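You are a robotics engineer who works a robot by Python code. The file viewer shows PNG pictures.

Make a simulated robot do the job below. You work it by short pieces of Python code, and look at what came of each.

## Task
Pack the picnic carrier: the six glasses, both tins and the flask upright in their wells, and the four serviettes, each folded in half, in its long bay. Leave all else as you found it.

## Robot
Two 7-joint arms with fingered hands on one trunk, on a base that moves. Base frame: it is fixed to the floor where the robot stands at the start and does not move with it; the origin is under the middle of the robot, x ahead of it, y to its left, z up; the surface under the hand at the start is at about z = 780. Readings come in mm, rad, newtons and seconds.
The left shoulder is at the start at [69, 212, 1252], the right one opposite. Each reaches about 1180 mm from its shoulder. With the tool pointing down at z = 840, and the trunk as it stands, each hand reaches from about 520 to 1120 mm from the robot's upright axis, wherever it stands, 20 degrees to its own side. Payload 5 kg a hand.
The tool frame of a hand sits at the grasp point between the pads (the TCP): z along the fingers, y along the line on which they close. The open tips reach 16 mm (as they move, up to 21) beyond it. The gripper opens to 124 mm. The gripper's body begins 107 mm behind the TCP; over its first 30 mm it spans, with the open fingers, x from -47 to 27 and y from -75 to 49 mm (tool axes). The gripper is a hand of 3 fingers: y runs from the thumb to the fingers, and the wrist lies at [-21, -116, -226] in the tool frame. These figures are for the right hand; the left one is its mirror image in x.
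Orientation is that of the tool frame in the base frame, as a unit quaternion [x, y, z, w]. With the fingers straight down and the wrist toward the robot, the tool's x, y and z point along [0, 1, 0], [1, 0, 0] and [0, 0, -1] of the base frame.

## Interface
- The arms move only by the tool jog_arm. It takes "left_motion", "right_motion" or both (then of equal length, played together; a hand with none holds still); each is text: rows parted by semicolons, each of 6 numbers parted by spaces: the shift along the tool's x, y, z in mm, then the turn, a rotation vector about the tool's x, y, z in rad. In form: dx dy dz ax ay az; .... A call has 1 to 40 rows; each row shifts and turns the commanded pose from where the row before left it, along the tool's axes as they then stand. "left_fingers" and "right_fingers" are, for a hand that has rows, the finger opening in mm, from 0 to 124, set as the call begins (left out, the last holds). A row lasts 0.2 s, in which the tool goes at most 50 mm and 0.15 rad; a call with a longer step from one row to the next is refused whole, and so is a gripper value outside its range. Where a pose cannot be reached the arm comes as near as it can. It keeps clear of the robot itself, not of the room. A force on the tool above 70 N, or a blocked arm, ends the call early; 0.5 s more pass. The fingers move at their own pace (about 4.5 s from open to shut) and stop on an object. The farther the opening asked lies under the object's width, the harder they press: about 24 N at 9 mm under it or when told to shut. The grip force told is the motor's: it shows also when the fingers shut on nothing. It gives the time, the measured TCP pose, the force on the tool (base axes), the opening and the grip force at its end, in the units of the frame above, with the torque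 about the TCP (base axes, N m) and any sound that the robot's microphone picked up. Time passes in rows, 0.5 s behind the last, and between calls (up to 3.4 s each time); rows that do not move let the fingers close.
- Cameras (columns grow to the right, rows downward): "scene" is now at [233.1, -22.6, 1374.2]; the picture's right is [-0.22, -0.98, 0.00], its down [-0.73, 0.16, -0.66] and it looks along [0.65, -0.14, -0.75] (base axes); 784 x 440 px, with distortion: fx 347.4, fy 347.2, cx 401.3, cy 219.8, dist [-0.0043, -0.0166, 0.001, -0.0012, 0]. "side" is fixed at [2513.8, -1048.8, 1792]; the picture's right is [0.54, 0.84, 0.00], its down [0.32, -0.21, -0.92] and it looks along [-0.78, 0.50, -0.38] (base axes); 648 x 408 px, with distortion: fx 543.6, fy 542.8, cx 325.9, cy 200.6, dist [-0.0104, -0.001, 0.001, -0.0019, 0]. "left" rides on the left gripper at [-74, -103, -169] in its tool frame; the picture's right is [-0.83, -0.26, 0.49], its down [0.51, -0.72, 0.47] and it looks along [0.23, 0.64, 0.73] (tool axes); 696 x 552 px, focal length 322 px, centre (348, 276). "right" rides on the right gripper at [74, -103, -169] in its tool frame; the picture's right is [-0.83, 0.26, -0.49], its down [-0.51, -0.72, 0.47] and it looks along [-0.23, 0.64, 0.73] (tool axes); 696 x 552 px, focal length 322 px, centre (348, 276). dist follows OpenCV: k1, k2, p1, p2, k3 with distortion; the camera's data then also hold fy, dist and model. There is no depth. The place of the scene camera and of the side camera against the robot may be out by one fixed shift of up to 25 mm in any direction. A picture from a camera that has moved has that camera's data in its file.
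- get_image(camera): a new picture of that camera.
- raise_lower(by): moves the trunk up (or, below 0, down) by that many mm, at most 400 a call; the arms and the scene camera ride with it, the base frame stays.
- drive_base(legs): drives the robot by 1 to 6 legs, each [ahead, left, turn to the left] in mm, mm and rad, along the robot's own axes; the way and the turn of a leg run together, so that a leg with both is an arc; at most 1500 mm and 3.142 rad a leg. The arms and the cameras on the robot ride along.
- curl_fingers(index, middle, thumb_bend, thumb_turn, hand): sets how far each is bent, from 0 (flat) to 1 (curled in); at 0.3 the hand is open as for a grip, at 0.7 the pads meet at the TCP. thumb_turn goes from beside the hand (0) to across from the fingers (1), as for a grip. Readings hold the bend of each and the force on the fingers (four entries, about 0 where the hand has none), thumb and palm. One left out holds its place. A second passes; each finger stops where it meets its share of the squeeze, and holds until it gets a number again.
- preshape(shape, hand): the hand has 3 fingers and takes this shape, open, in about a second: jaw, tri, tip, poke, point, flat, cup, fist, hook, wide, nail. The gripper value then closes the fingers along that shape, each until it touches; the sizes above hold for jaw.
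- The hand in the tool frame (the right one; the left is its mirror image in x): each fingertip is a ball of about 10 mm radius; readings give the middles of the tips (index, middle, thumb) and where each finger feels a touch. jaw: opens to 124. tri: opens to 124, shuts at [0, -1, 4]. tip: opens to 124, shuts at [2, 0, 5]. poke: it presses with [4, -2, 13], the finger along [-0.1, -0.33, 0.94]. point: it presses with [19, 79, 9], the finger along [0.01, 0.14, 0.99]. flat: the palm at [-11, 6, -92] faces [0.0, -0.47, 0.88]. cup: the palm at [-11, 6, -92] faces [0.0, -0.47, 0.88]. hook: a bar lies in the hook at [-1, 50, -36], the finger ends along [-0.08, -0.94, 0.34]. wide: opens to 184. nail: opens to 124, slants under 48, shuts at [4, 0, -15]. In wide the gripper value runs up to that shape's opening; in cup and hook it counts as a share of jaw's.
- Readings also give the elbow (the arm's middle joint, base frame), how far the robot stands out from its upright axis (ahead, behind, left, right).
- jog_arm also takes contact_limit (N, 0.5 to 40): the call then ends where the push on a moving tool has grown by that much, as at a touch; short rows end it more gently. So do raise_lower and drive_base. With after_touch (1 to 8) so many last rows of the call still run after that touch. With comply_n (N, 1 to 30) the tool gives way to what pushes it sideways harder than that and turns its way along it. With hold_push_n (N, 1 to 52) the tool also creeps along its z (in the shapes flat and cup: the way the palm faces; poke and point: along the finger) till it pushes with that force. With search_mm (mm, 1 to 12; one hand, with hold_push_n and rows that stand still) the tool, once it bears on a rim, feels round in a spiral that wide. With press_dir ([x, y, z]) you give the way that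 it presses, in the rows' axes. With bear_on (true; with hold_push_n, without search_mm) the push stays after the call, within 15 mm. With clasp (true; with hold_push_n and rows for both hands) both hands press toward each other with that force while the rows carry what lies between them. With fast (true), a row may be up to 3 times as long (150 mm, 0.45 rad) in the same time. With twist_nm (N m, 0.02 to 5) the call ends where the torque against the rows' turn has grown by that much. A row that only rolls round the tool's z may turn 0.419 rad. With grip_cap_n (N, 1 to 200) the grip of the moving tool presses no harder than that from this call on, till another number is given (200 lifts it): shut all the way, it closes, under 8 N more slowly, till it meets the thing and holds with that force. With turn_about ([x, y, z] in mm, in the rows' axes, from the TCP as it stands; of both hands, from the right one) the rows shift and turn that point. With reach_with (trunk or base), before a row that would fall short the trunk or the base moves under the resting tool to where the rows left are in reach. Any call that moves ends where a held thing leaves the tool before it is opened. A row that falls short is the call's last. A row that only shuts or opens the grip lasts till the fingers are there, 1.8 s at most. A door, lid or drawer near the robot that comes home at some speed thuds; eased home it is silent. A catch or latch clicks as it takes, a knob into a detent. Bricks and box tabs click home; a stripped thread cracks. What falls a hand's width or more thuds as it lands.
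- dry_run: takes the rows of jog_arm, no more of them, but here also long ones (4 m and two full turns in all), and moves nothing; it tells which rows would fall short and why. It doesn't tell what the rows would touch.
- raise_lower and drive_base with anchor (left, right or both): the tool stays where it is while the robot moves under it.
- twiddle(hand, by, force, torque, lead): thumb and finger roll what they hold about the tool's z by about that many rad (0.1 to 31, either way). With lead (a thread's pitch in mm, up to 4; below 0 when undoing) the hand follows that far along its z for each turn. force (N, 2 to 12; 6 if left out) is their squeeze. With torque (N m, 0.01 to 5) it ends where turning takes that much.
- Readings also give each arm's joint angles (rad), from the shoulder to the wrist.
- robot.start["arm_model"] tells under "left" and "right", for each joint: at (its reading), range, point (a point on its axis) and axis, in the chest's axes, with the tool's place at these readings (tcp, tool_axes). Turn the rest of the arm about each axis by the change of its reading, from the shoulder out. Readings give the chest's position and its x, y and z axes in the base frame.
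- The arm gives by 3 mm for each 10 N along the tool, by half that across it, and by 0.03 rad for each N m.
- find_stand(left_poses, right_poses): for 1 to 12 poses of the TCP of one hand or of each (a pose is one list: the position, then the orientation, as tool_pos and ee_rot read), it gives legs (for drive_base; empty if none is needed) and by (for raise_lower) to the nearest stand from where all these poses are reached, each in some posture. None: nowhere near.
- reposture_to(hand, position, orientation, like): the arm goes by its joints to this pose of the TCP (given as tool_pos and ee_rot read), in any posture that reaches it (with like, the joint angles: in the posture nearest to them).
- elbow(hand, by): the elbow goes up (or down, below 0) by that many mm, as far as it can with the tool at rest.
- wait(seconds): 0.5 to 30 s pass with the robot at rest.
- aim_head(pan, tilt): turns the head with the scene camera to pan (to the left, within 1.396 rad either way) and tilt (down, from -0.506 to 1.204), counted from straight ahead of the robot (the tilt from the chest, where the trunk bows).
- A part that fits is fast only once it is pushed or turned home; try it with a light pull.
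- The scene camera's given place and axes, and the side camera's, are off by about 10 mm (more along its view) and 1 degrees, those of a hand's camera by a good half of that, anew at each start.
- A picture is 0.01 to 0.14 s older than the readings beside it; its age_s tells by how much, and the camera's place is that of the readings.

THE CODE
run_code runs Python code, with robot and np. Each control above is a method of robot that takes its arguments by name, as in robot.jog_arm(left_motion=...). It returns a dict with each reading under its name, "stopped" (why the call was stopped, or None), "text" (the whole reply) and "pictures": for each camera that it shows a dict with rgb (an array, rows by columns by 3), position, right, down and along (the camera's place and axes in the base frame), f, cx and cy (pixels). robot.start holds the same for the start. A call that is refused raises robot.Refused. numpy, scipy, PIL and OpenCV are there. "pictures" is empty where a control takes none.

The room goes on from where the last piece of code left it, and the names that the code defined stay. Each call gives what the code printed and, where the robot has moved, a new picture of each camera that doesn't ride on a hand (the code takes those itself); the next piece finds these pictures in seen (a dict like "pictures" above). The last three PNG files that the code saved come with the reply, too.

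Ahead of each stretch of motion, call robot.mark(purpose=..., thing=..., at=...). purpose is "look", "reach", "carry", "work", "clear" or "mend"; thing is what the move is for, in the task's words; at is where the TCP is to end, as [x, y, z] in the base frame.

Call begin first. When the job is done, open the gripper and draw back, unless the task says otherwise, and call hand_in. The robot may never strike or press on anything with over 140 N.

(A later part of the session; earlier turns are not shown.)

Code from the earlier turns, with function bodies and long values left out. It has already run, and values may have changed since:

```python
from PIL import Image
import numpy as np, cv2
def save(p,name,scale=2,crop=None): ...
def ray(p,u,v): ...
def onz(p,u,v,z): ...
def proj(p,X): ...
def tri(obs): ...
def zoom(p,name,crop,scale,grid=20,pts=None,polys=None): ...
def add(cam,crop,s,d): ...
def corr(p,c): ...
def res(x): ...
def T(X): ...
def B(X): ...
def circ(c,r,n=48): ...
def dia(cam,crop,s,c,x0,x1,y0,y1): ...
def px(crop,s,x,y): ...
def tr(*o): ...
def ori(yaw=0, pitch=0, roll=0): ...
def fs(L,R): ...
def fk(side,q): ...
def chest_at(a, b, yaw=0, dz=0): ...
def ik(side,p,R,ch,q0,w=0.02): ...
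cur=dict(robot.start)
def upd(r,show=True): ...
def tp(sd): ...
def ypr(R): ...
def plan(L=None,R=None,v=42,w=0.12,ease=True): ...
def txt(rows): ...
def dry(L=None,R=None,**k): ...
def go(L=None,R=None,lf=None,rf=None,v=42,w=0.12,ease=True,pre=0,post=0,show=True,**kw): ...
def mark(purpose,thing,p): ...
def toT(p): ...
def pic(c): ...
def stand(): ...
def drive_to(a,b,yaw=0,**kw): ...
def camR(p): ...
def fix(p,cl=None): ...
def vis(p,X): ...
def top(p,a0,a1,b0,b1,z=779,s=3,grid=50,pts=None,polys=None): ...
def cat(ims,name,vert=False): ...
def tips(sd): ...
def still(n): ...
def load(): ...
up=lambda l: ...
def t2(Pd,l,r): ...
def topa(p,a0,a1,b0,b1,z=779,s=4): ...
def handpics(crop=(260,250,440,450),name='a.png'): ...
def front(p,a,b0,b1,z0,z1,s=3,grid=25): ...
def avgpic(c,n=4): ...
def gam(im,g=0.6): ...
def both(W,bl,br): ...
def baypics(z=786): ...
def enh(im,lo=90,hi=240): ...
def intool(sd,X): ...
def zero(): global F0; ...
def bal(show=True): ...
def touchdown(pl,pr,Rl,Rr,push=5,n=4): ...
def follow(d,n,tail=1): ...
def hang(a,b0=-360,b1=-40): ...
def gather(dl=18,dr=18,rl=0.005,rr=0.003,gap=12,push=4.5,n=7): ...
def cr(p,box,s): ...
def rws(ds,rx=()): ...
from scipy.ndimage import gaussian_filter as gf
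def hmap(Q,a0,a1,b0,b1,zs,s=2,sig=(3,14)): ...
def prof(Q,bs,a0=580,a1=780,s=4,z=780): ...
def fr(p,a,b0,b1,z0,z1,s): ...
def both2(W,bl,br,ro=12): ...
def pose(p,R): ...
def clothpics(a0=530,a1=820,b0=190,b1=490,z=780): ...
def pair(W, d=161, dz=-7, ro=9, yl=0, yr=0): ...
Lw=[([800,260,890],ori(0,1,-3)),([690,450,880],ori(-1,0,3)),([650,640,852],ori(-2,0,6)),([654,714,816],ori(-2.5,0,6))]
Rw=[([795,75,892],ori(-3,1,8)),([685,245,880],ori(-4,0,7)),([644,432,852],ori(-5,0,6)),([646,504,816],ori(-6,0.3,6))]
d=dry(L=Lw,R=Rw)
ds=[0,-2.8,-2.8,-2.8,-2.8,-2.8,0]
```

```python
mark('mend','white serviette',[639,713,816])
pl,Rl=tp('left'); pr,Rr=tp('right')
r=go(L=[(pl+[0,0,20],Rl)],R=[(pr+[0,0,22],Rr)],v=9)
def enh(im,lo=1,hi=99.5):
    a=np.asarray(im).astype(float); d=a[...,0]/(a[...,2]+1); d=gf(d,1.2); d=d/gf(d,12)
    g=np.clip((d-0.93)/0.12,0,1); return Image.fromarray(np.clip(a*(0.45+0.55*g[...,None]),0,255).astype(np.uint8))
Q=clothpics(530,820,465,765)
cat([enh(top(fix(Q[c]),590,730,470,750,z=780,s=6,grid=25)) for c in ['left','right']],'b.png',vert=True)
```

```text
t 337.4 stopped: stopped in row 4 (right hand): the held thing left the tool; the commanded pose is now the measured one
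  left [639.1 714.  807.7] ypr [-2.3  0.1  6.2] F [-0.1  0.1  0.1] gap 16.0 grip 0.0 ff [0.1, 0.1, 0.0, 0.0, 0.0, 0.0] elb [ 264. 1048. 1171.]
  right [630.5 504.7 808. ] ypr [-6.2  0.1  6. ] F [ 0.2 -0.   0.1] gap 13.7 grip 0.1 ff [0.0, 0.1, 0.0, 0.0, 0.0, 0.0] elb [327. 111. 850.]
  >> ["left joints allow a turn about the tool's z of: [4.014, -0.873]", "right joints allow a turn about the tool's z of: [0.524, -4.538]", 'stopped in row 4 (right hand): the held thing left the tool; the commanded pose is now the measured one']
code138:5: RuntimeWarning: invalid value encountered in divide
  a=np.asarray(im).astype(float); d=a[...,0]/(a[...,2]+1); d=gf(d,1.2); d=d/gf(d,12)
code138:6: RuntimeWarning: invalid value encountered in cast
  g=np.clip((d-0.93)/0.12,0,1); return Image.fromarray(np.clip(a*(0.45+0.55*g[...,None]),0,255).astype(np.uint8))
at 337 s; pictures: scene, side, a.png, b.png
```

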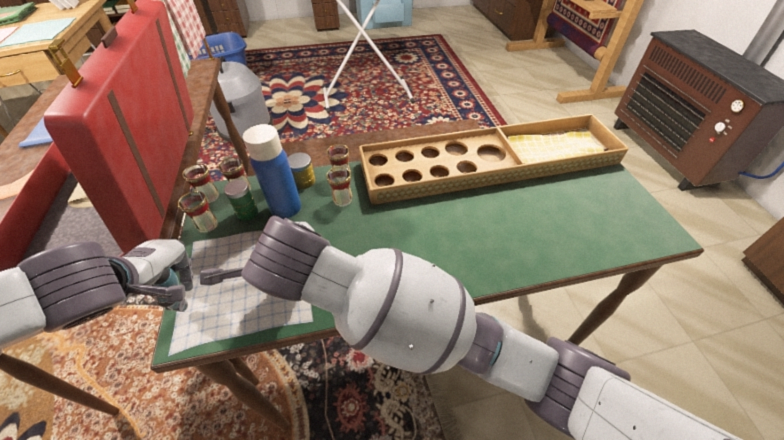

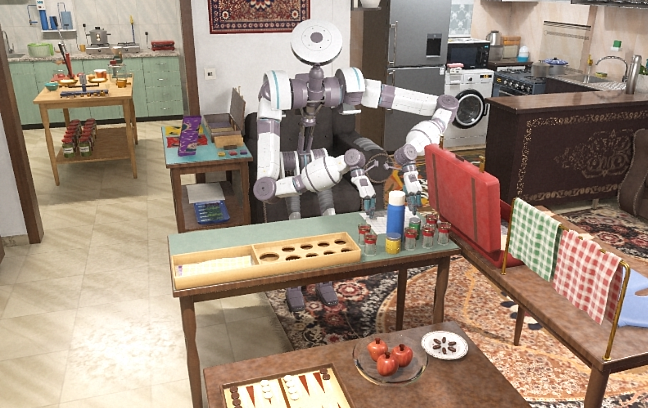

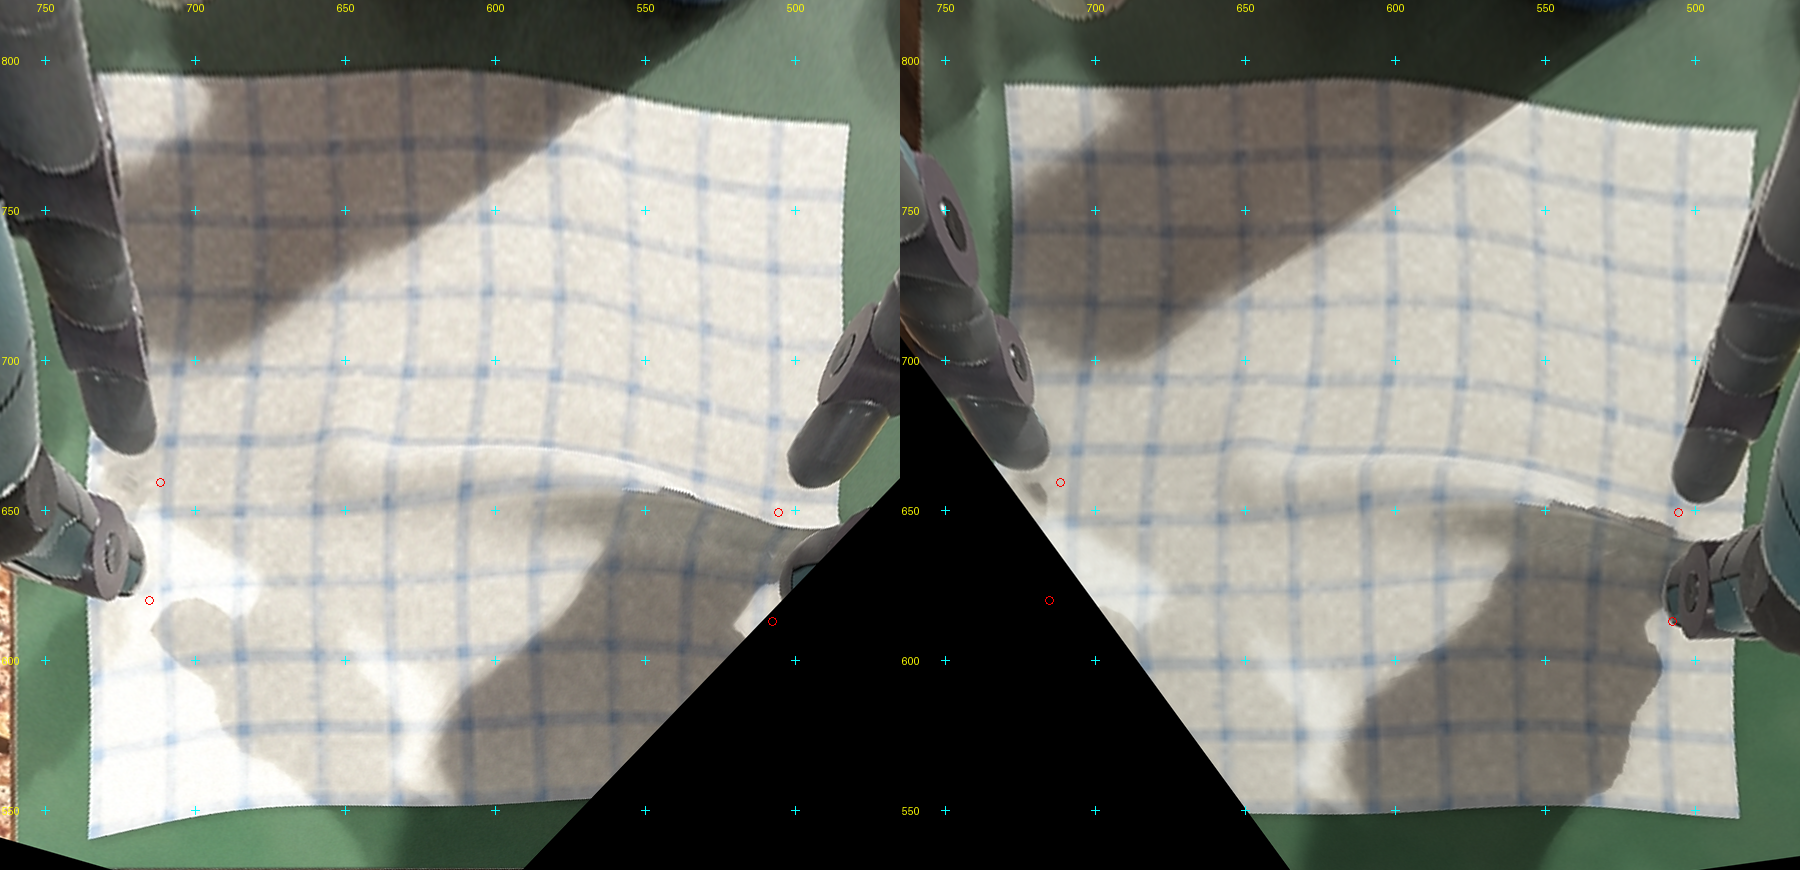

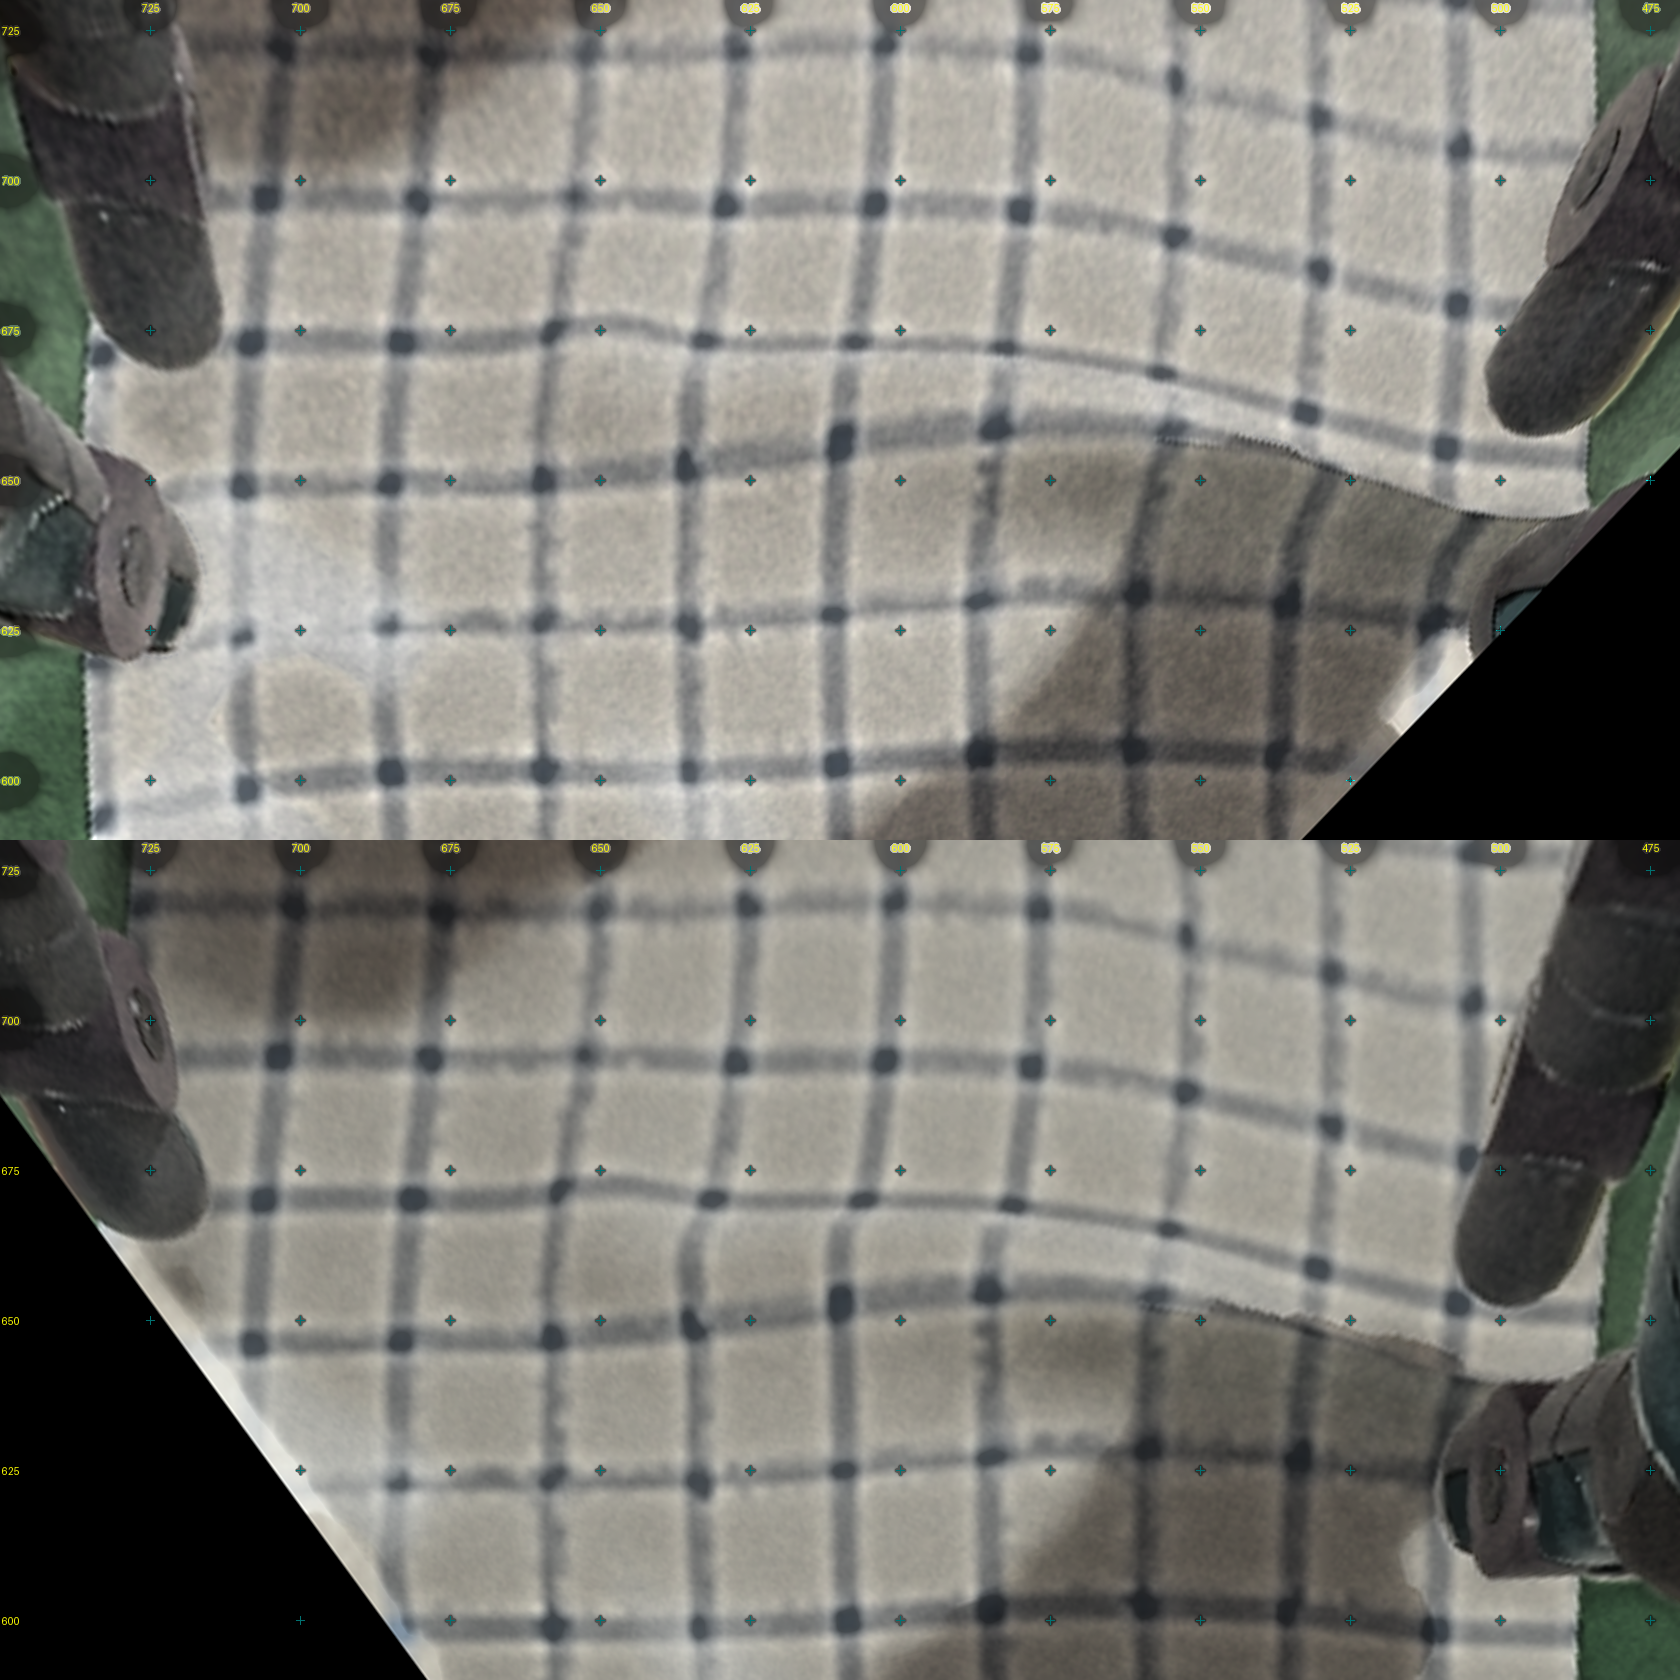

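```python
mark('mend','white serviette',[653,717.5,795])
go(L=[([648,716,811],ori(-2,-0.2,6)),([653,717.5,803],ori(-2,-0.2,6))],R=[([636,507,820],ori(-6,0,6)),([652,518,826],ori(-6,0,6))],lf=48,rf=30,v=6,post=2,show=False,grip_cap_n=200)
go(L=[([653,717.5,797.5],ori(-2,-0.2,6))],v=8,show=False); zero()
upd(robot.jog_arm(left_motion=still(4),hold_push_n=3.5)); bal()
Q={c:avgpic(c,2) for c in ['left']}
p,R_=tp('left')
print(cur.get('left_touch'))
pts=list(tips('left')[[0,2]])+[np.array(t)@R_.T+p for t in cur.get('left_touch',[]) if isinstance(t,(list,tuple))]
top(fix(Q['left']),590,730,660,760,z=780,s=7,grid=25,pts=pts).save('a.png'); print(np.round(pts,1))
```

```text
t 341.3 stopped: None
  left [652.4 716.9 796.1] ypr [-1.9 -0.2  5.7] F [-0.3  0.3  3.7] gap 48.0 grip 0.1 ff [3.8, 0.1, 0.0, 0.0, 0.0, 0.0] elb [ 272. 1044. 1164.]
  right [651.9 517.8 826.6] ypr [-6.3 -0.   6.1] F [-0.1 -0.3  0.1] gap 28.1 grip 0.0 ff [0.0, 0.0, 0.0, 0.0, 0.0, 0.0] elb [347. 131. 859.]
  >> ['left_mean force: [-0.24, 0.48, 2.68]', 'left_touch: [[-4.1, 37.1, 15.3], -, -]', 'right_mean force: [0.08, -0.21, 0.09]', "left joints allow a turn about the tool's z of: [3.84, -0.698]"]
left push 3.5 acts at y 41.3 Fy -0.1 [[-0.1, 34.3, 4.6], [-0.6, -35.0, 3.2]]
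right push -0.1 acts at y 181.4 Fy -0.5 [[0.5, 24.8, 5.2], [0.1, -25.7, 3.4]]
[[-4.1, 37.1, 15.3], None, None]
[[686.6 716.2 791.4]
 [617.4 717.8 793. ]
 [689.3 713.2 780.3]]
at 341 s; pictures: scene, side, a.png
```

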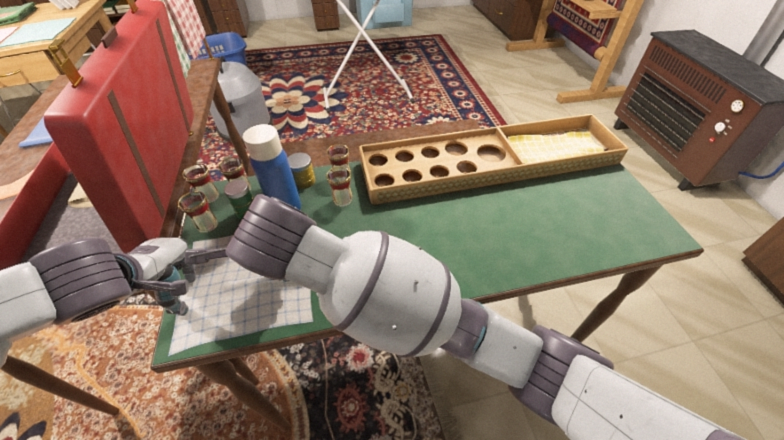

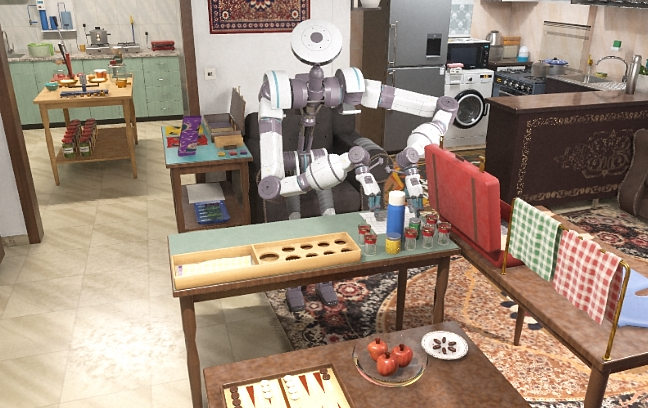

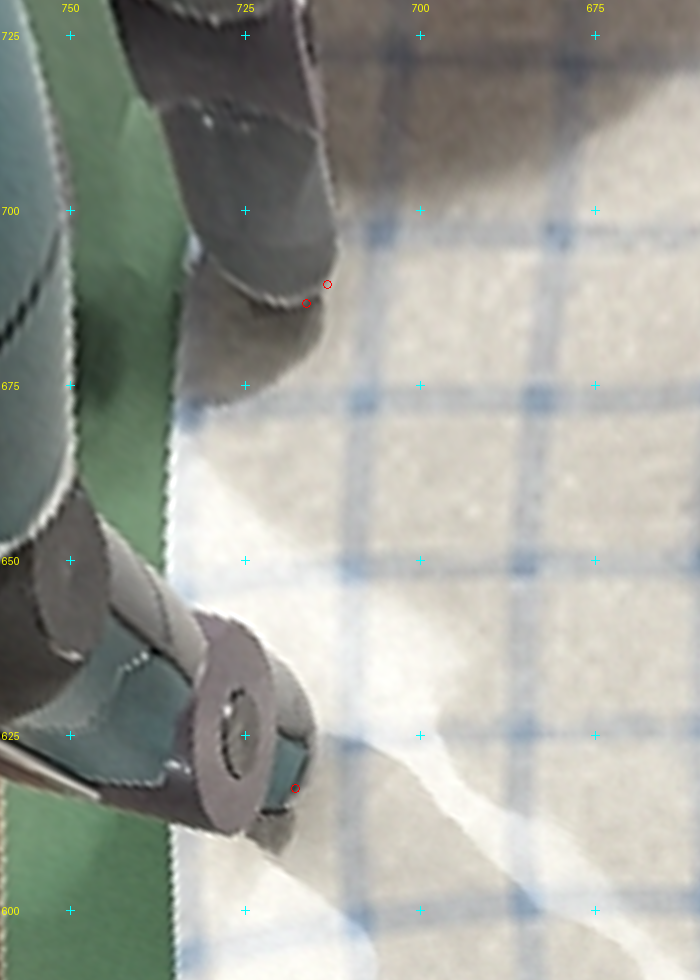

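```python
mark('work','white serviette',[639,717,795])
ds=[0,-2.8,-2.8,-2.8,-2.8,-2.8,0]
r=upd(robot.jog_arm(left_motion=rws(ds),left_fingers=16,hold_push_n=3.5,grip_cap_n=200)); bal()
Q=clothpics(530,820,465,765)
```

```text
t 344.2 stopped: None
  left [640.3 716.3 797. ] ypr [-1.9 -0.2  5.5] F [ 2.4 -1.3  3.8] gap 16.8 grip 0.0 ff [4.0, 0.0, 0.0, 0.0, 0.1, 0.0] elb [ 263. 1048. 1165.]
  right [652.1 517.6 826.5] ypr [-6.3 -0.   6.1] F [ 0.1 -0.3  0. ] gap 28.1 grip 0.0 ff [0.0, 0.1, 0.0, 0.1, 0.0, 0.0] elb [347. 131. 859.]
  >> ['left_touch: [[-6.8, 23.0, 17.2], -, -]', "left joints allow a turn about the tool's z of: [4.014, -0.698]"]
left push 3.7 acts at y 15.5 Fy 2.7 [[-1.9, 19.8, 6.0], [0.3, -18.7, 2.8]]
right push -0.2 acts at y 151.7 Fy -0.3 [[0.5, 24.8, 5.2], [0.1, -25.7, 3.4]]
at 344 s; pictures: scene, side, a.png, b.png
```

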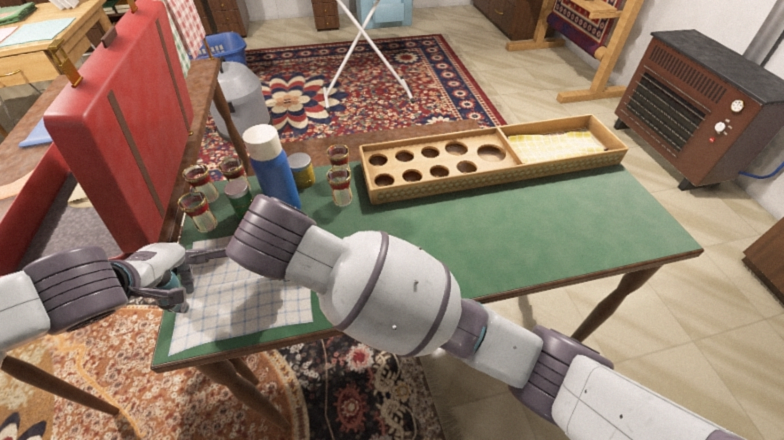

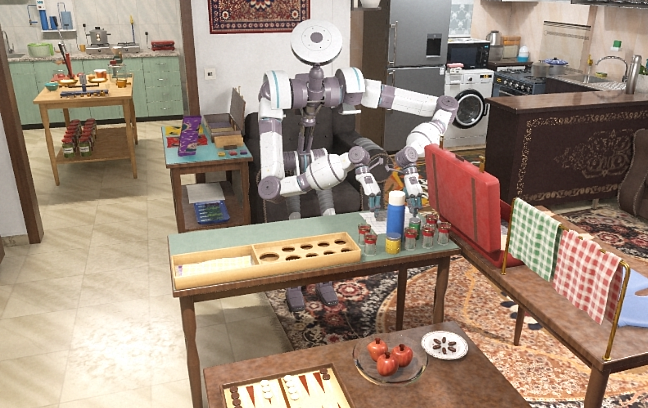

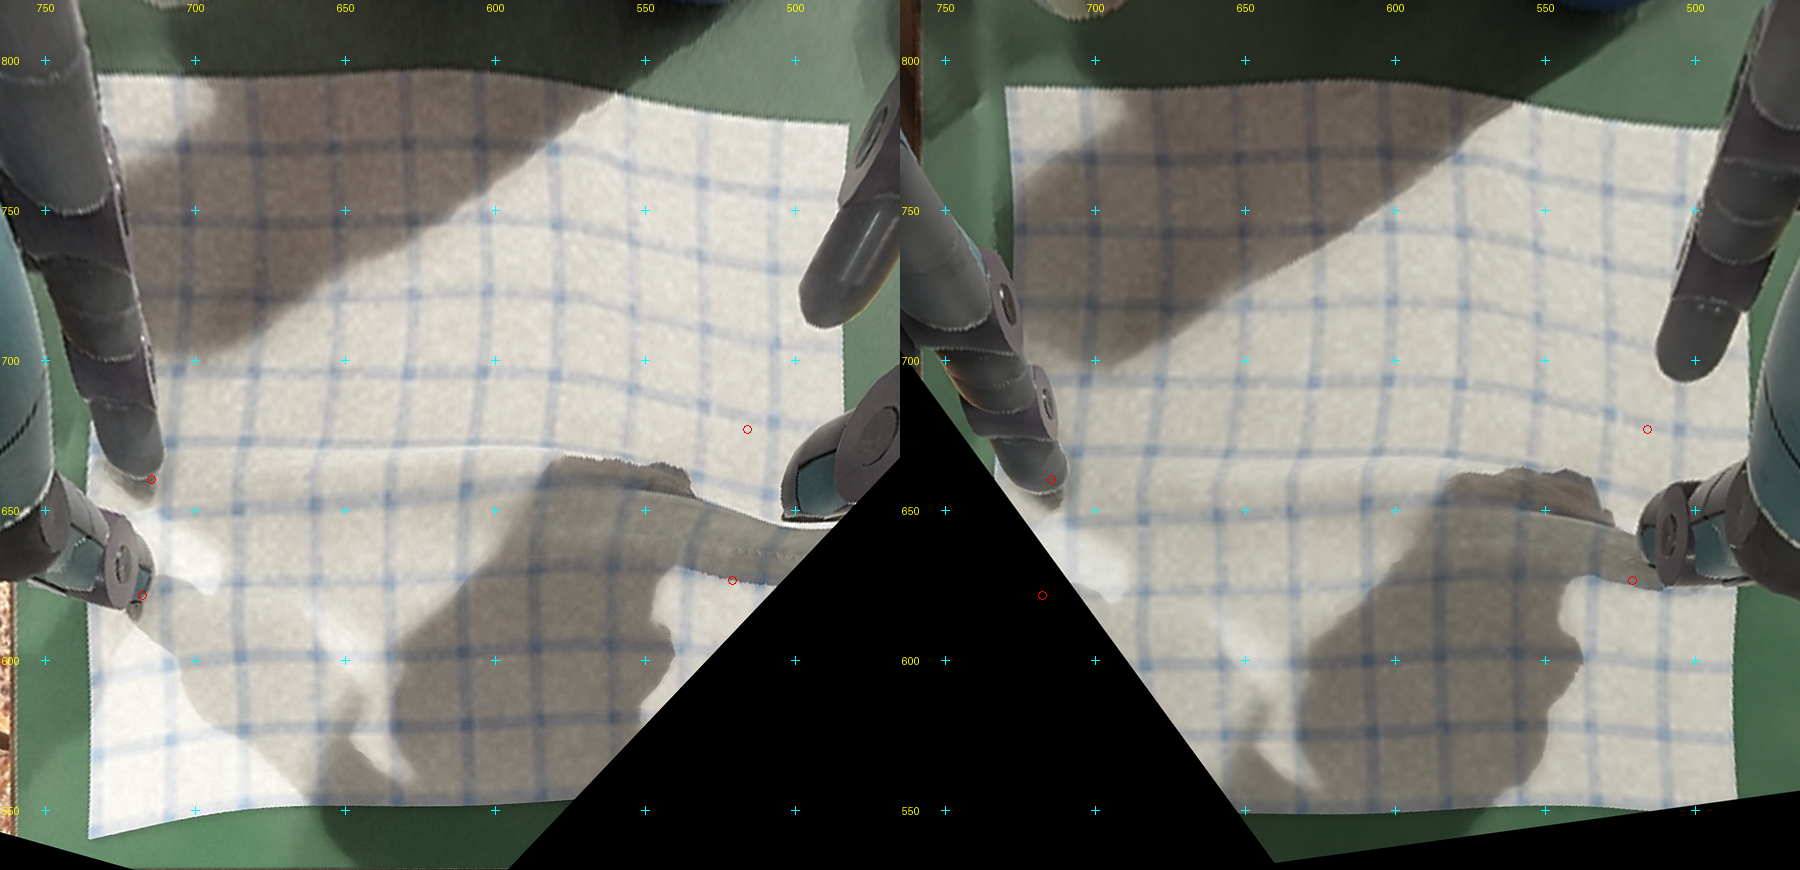

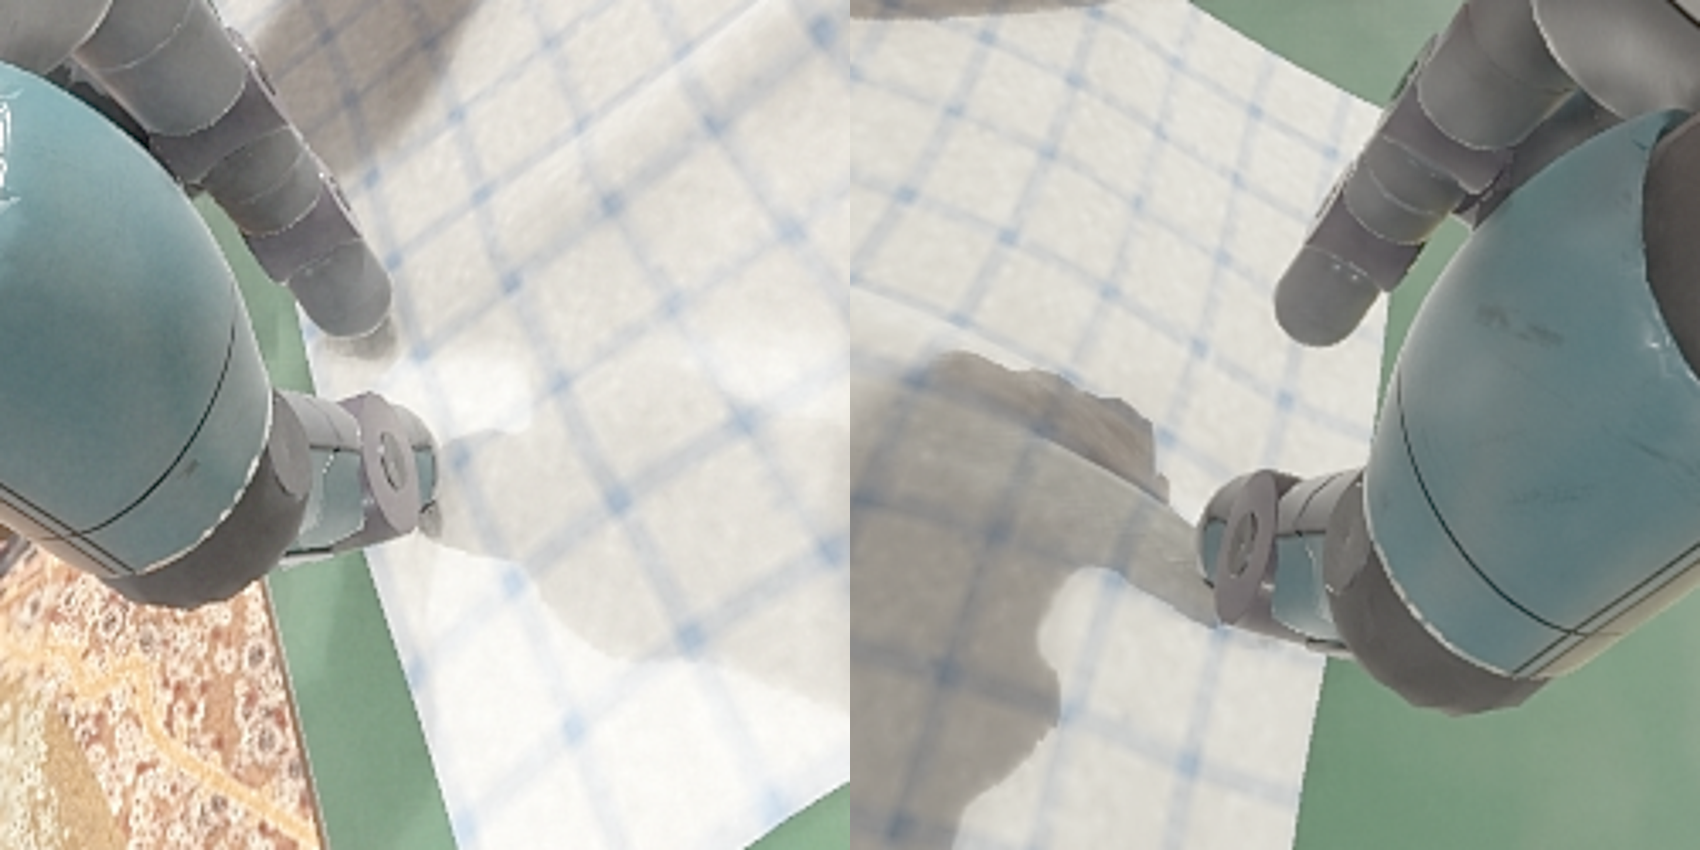

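```python
mark('mend','white serviette',[653,714.5,795])
go(L=[([641,716,806],ori(-2,0,4)),([652.5,714.7,806],ori(-2.3,0,0))],lf=48,v=5,w=0.03,post=1,show=False,grip_cap_n=200)
go(L=[([652.5,714.7,797],ori(-2.3,0,0))],v=8,show=False); zero()
upd(robot.jog_arm(left_motion=still(4),hold_push_n=4.5)); bal()
print(tips('left'))
```

```text
t 347.5 stopped: None
  left [652.7 715.1 795.5] ypr [-2.4  0.3  0.2] F [-0.5 -0.   4.4] gap 48.0 grip 0.0 ff [1.4, 0.0, 0.0, 0.0, 2.9, 0.1] elb [ 256. 1051. 1166.]
  right [651.9 517.8 826.4] ypr [-6.3 -0.   6.1] F [-0.1 -0.   0. ] gap 28.1 grip 0.2 ff [0.1, 0.0, 0.0, 0.1, 0.1, 0.1] elb [347. 131. 859.]
  >> ['left_mean force: [-0.37, 0.32, 3.11]', 'left_touch: [[-4.2, 36.1, 17.0], -, [-4.6, -40.4, 16.3]]', 'right_mean force: [-0.02, -0.15, 0.05]', "left joints allow a turn about the tool's z of: [3.84, -0.873]"]
left push 4.6 acts at y -20.6 Fy -0.2 [[0.2, 33.3, 4.9], [-0.3, -35.2, 2.9]]
right push -0.1 acts at y 118.2 Fy -0.2 [[0.5, 24.8, 5.2], [0.1, -25.7, 3.4]]
[[685.957 713.971 790.773]
 [649.232 726.492 852.022]
 [617.486 716.327 792.417]]
at 347 s; pictures: scene, side
```

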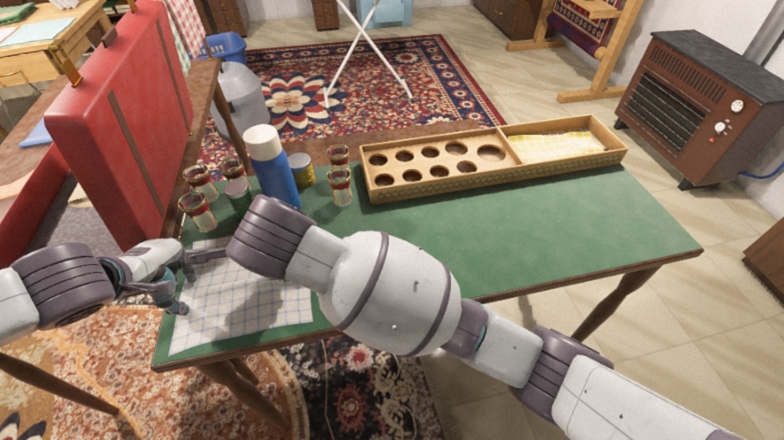

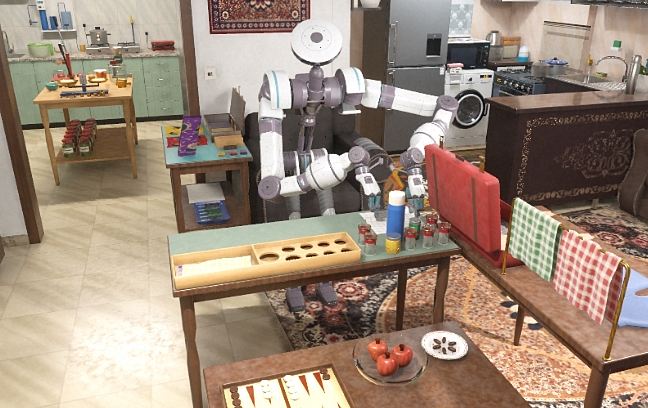

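```python
mark('work','white serviette',[637,715,795])
ds=[0,-2.8,-2.8,-2.8,-2.8,-2.8,-2.8,-1,0]
r=upd(robot.jog_arm(left_motion=rws(ds,[0.003]),left_fingers=12,hold_push_n=4.5,grip_cap_n=200)); bal()
Q=clothpics(530,820,465,765)
```

```text
t 349.8 stopped: None
  left [635.3 715.4 794.9] ypr [-2.4  0.4  0.1] F [1.  0.1 5.1] gap 8.6 grip 1.1 ff [3.0, 0.1, 0.0, 0.0, 1.6, 0.0] elb [ 245. 1055. 1168.]
  right [651.9 517.8 826.6] ypr [-6.3 -0.   6.1] F [-0.1 -0.  -0.1] gap 28.1 grip 0.1 ff [0.1, 0.0, 0.0, 0.1, 0.1, 0.0] elb [347. 131. 859.]
  >> ['left_touch: [[-8.0, 10.5, 15.8], -, [-4.5, -16.1, 14.4]]', "left joints allow a turn about the tool's z of: [3.84, -0.873]"]
left push 5.3 acts at y -1.2 Fy 1.3 [[-3.6, 9.0, 3.9], [0.3, -11.4, 2.7]]
right push -0.2 acts at y 118.2 Fy -0.2 [[0.5, 24.8, 5.2], [0.1, -25.7, 3.4]]
at 350 s; pictures: scene, side, a.png, b.png
```

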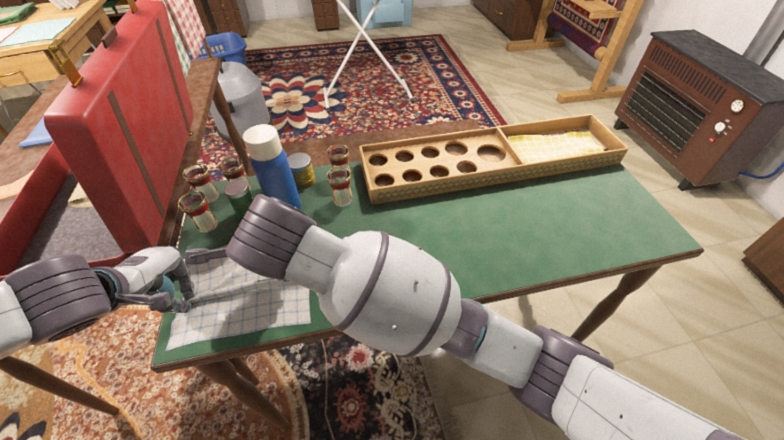

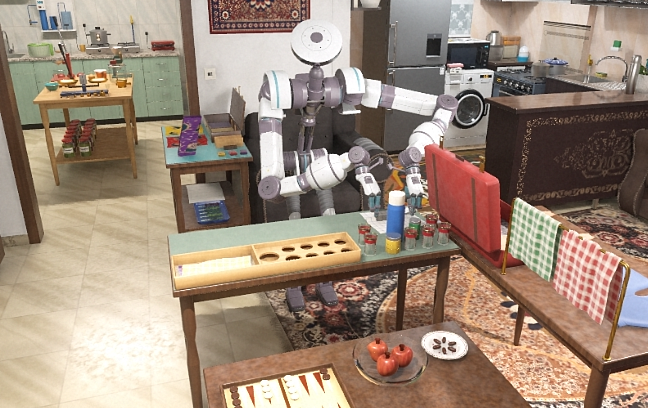

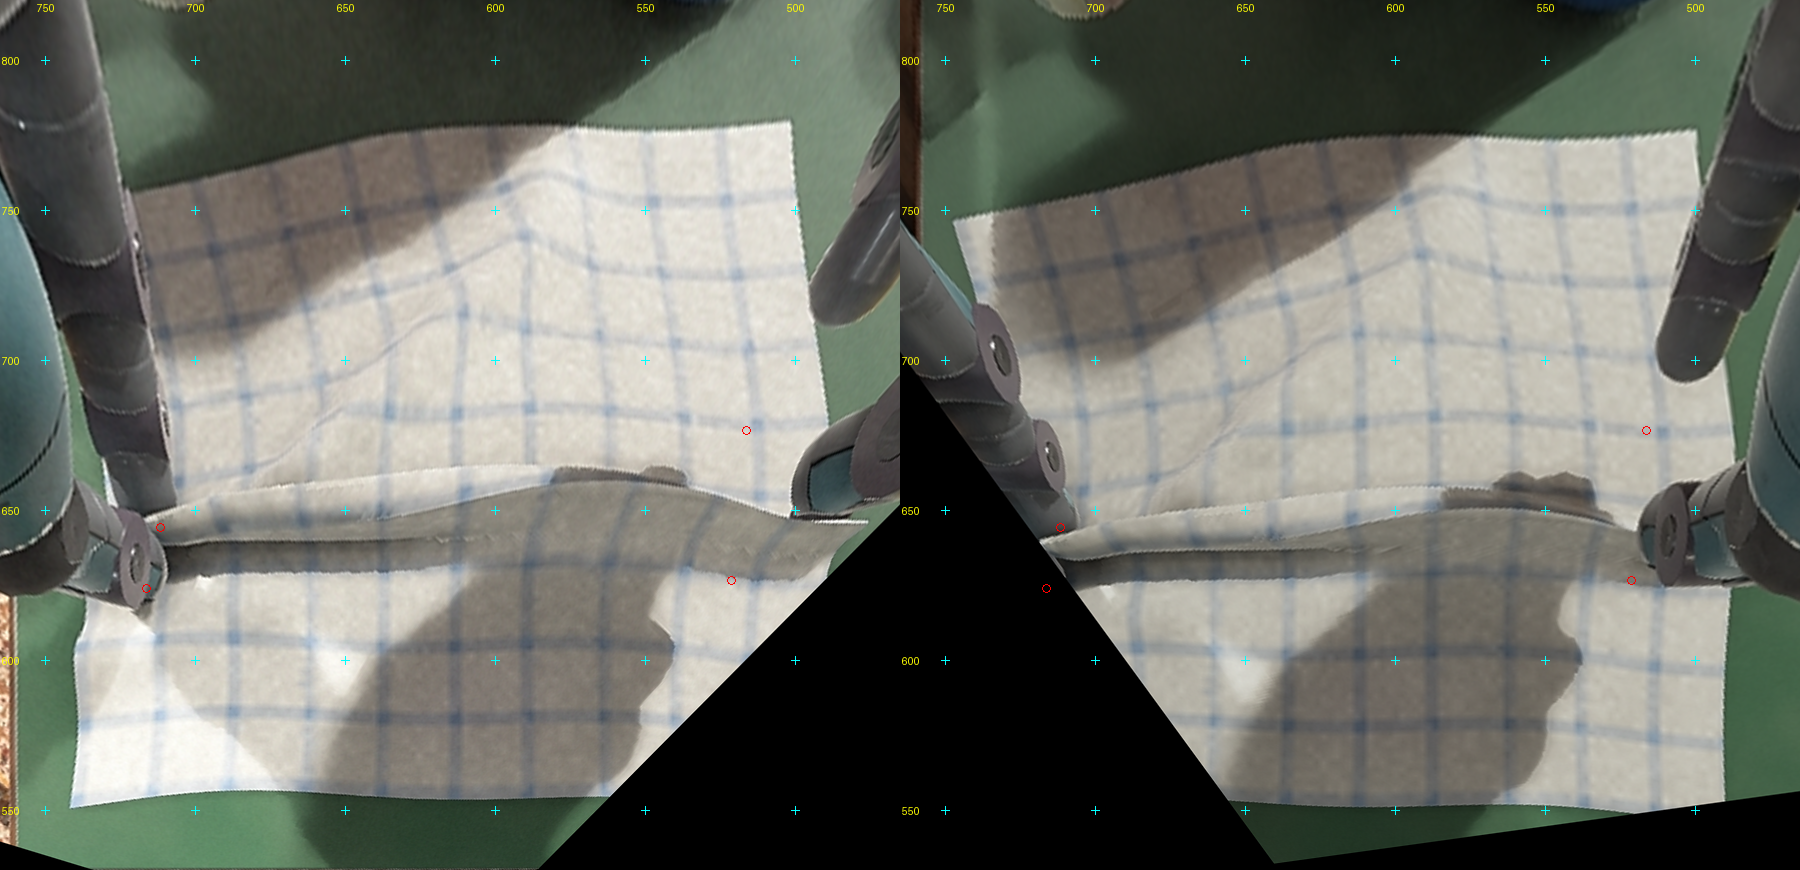

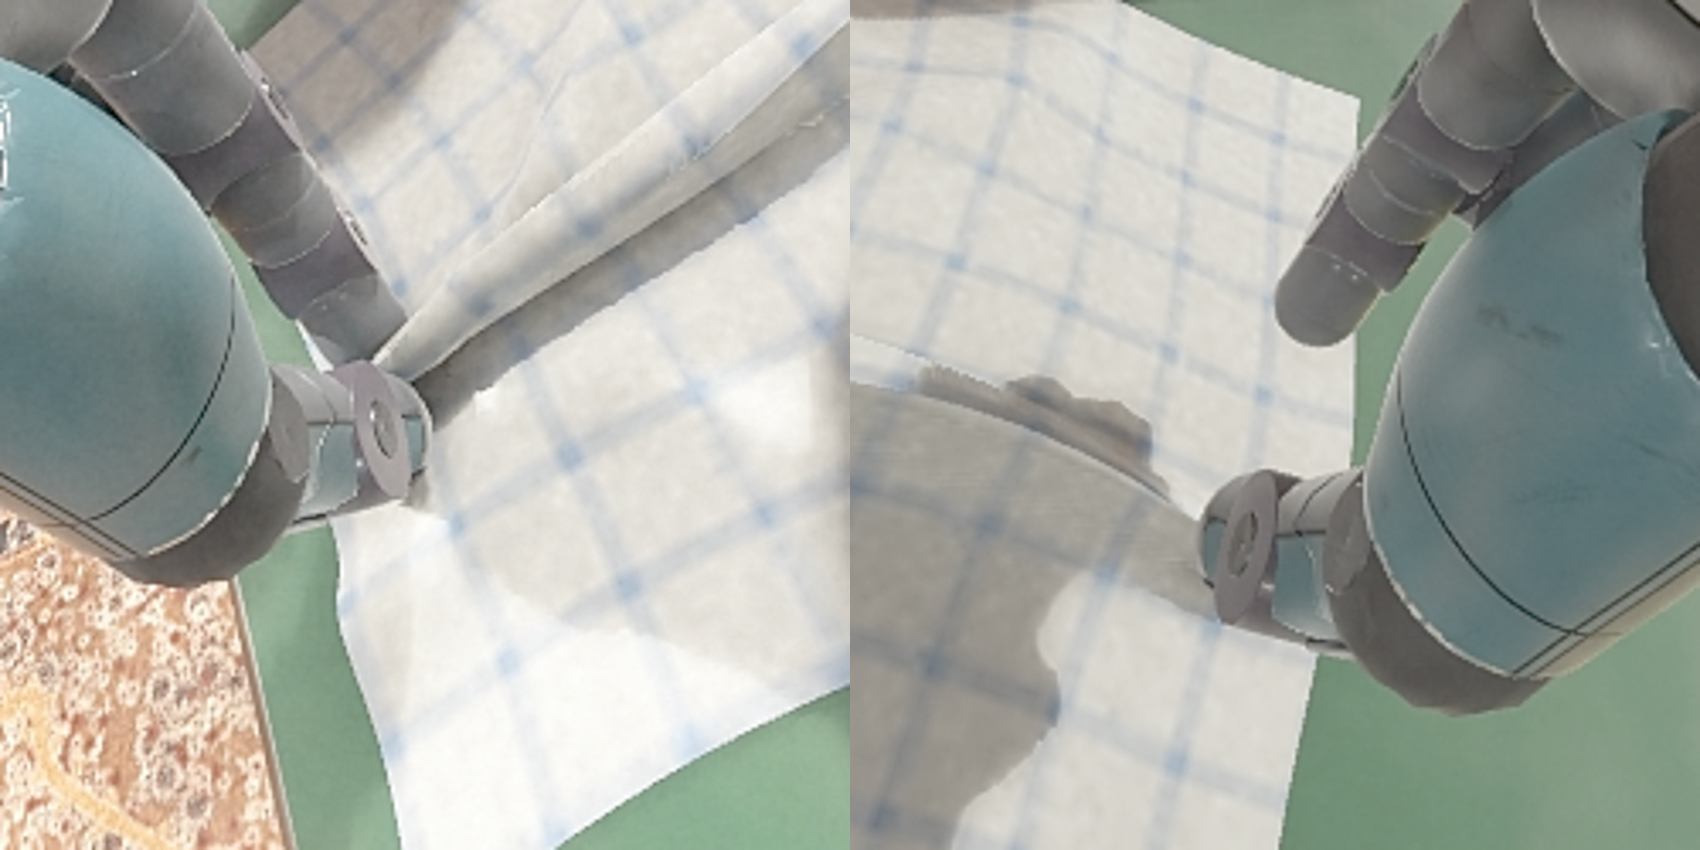

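```python
mark('reach','white serviette',[640,517,795])
go(R=[([641,517,816],ori(-3,0.2,4)),([640,517,795],ori(-3,0.2,3))],v=12,post=1)
Q=clothpics(530,820,465,765)
print(tips('right'))
```

```text
t 351.2 stopped: None
  left [634.9 715.1 795.2] ypr [-2.4  0.4  0.1] F [-0.1 -0.7  5.9] gap 6.6 grip 0.8 ff [3.6, 0.1, 0.0, 0.0, 1.5, 0.0] elb [ 245. 1055. 1168.]
  right [640.1 516.8 794.8] ypr [-2.8  0.1  3.1] F [ 0.3 -0.4  0.3] gap 28.1 grip 0.0 ff [0.1, 0.0, 0.1, 0.0, 0.0, 0.0] elb [337. 123. 853.]
  >> ['left_touch: [[-7.0, 11.3, 16.1], -, [-5.1, -17.2, 16.1]]', "right joints allow a turn about the tool's z of: [1.047, -4.363]"]
[[664.93  516.409 789.673]
 [635.369 501.532 851.347]
 [614.463 518.39  791.37 ]]
at 351 s; pictures: scene, side, a.png, b.png
```

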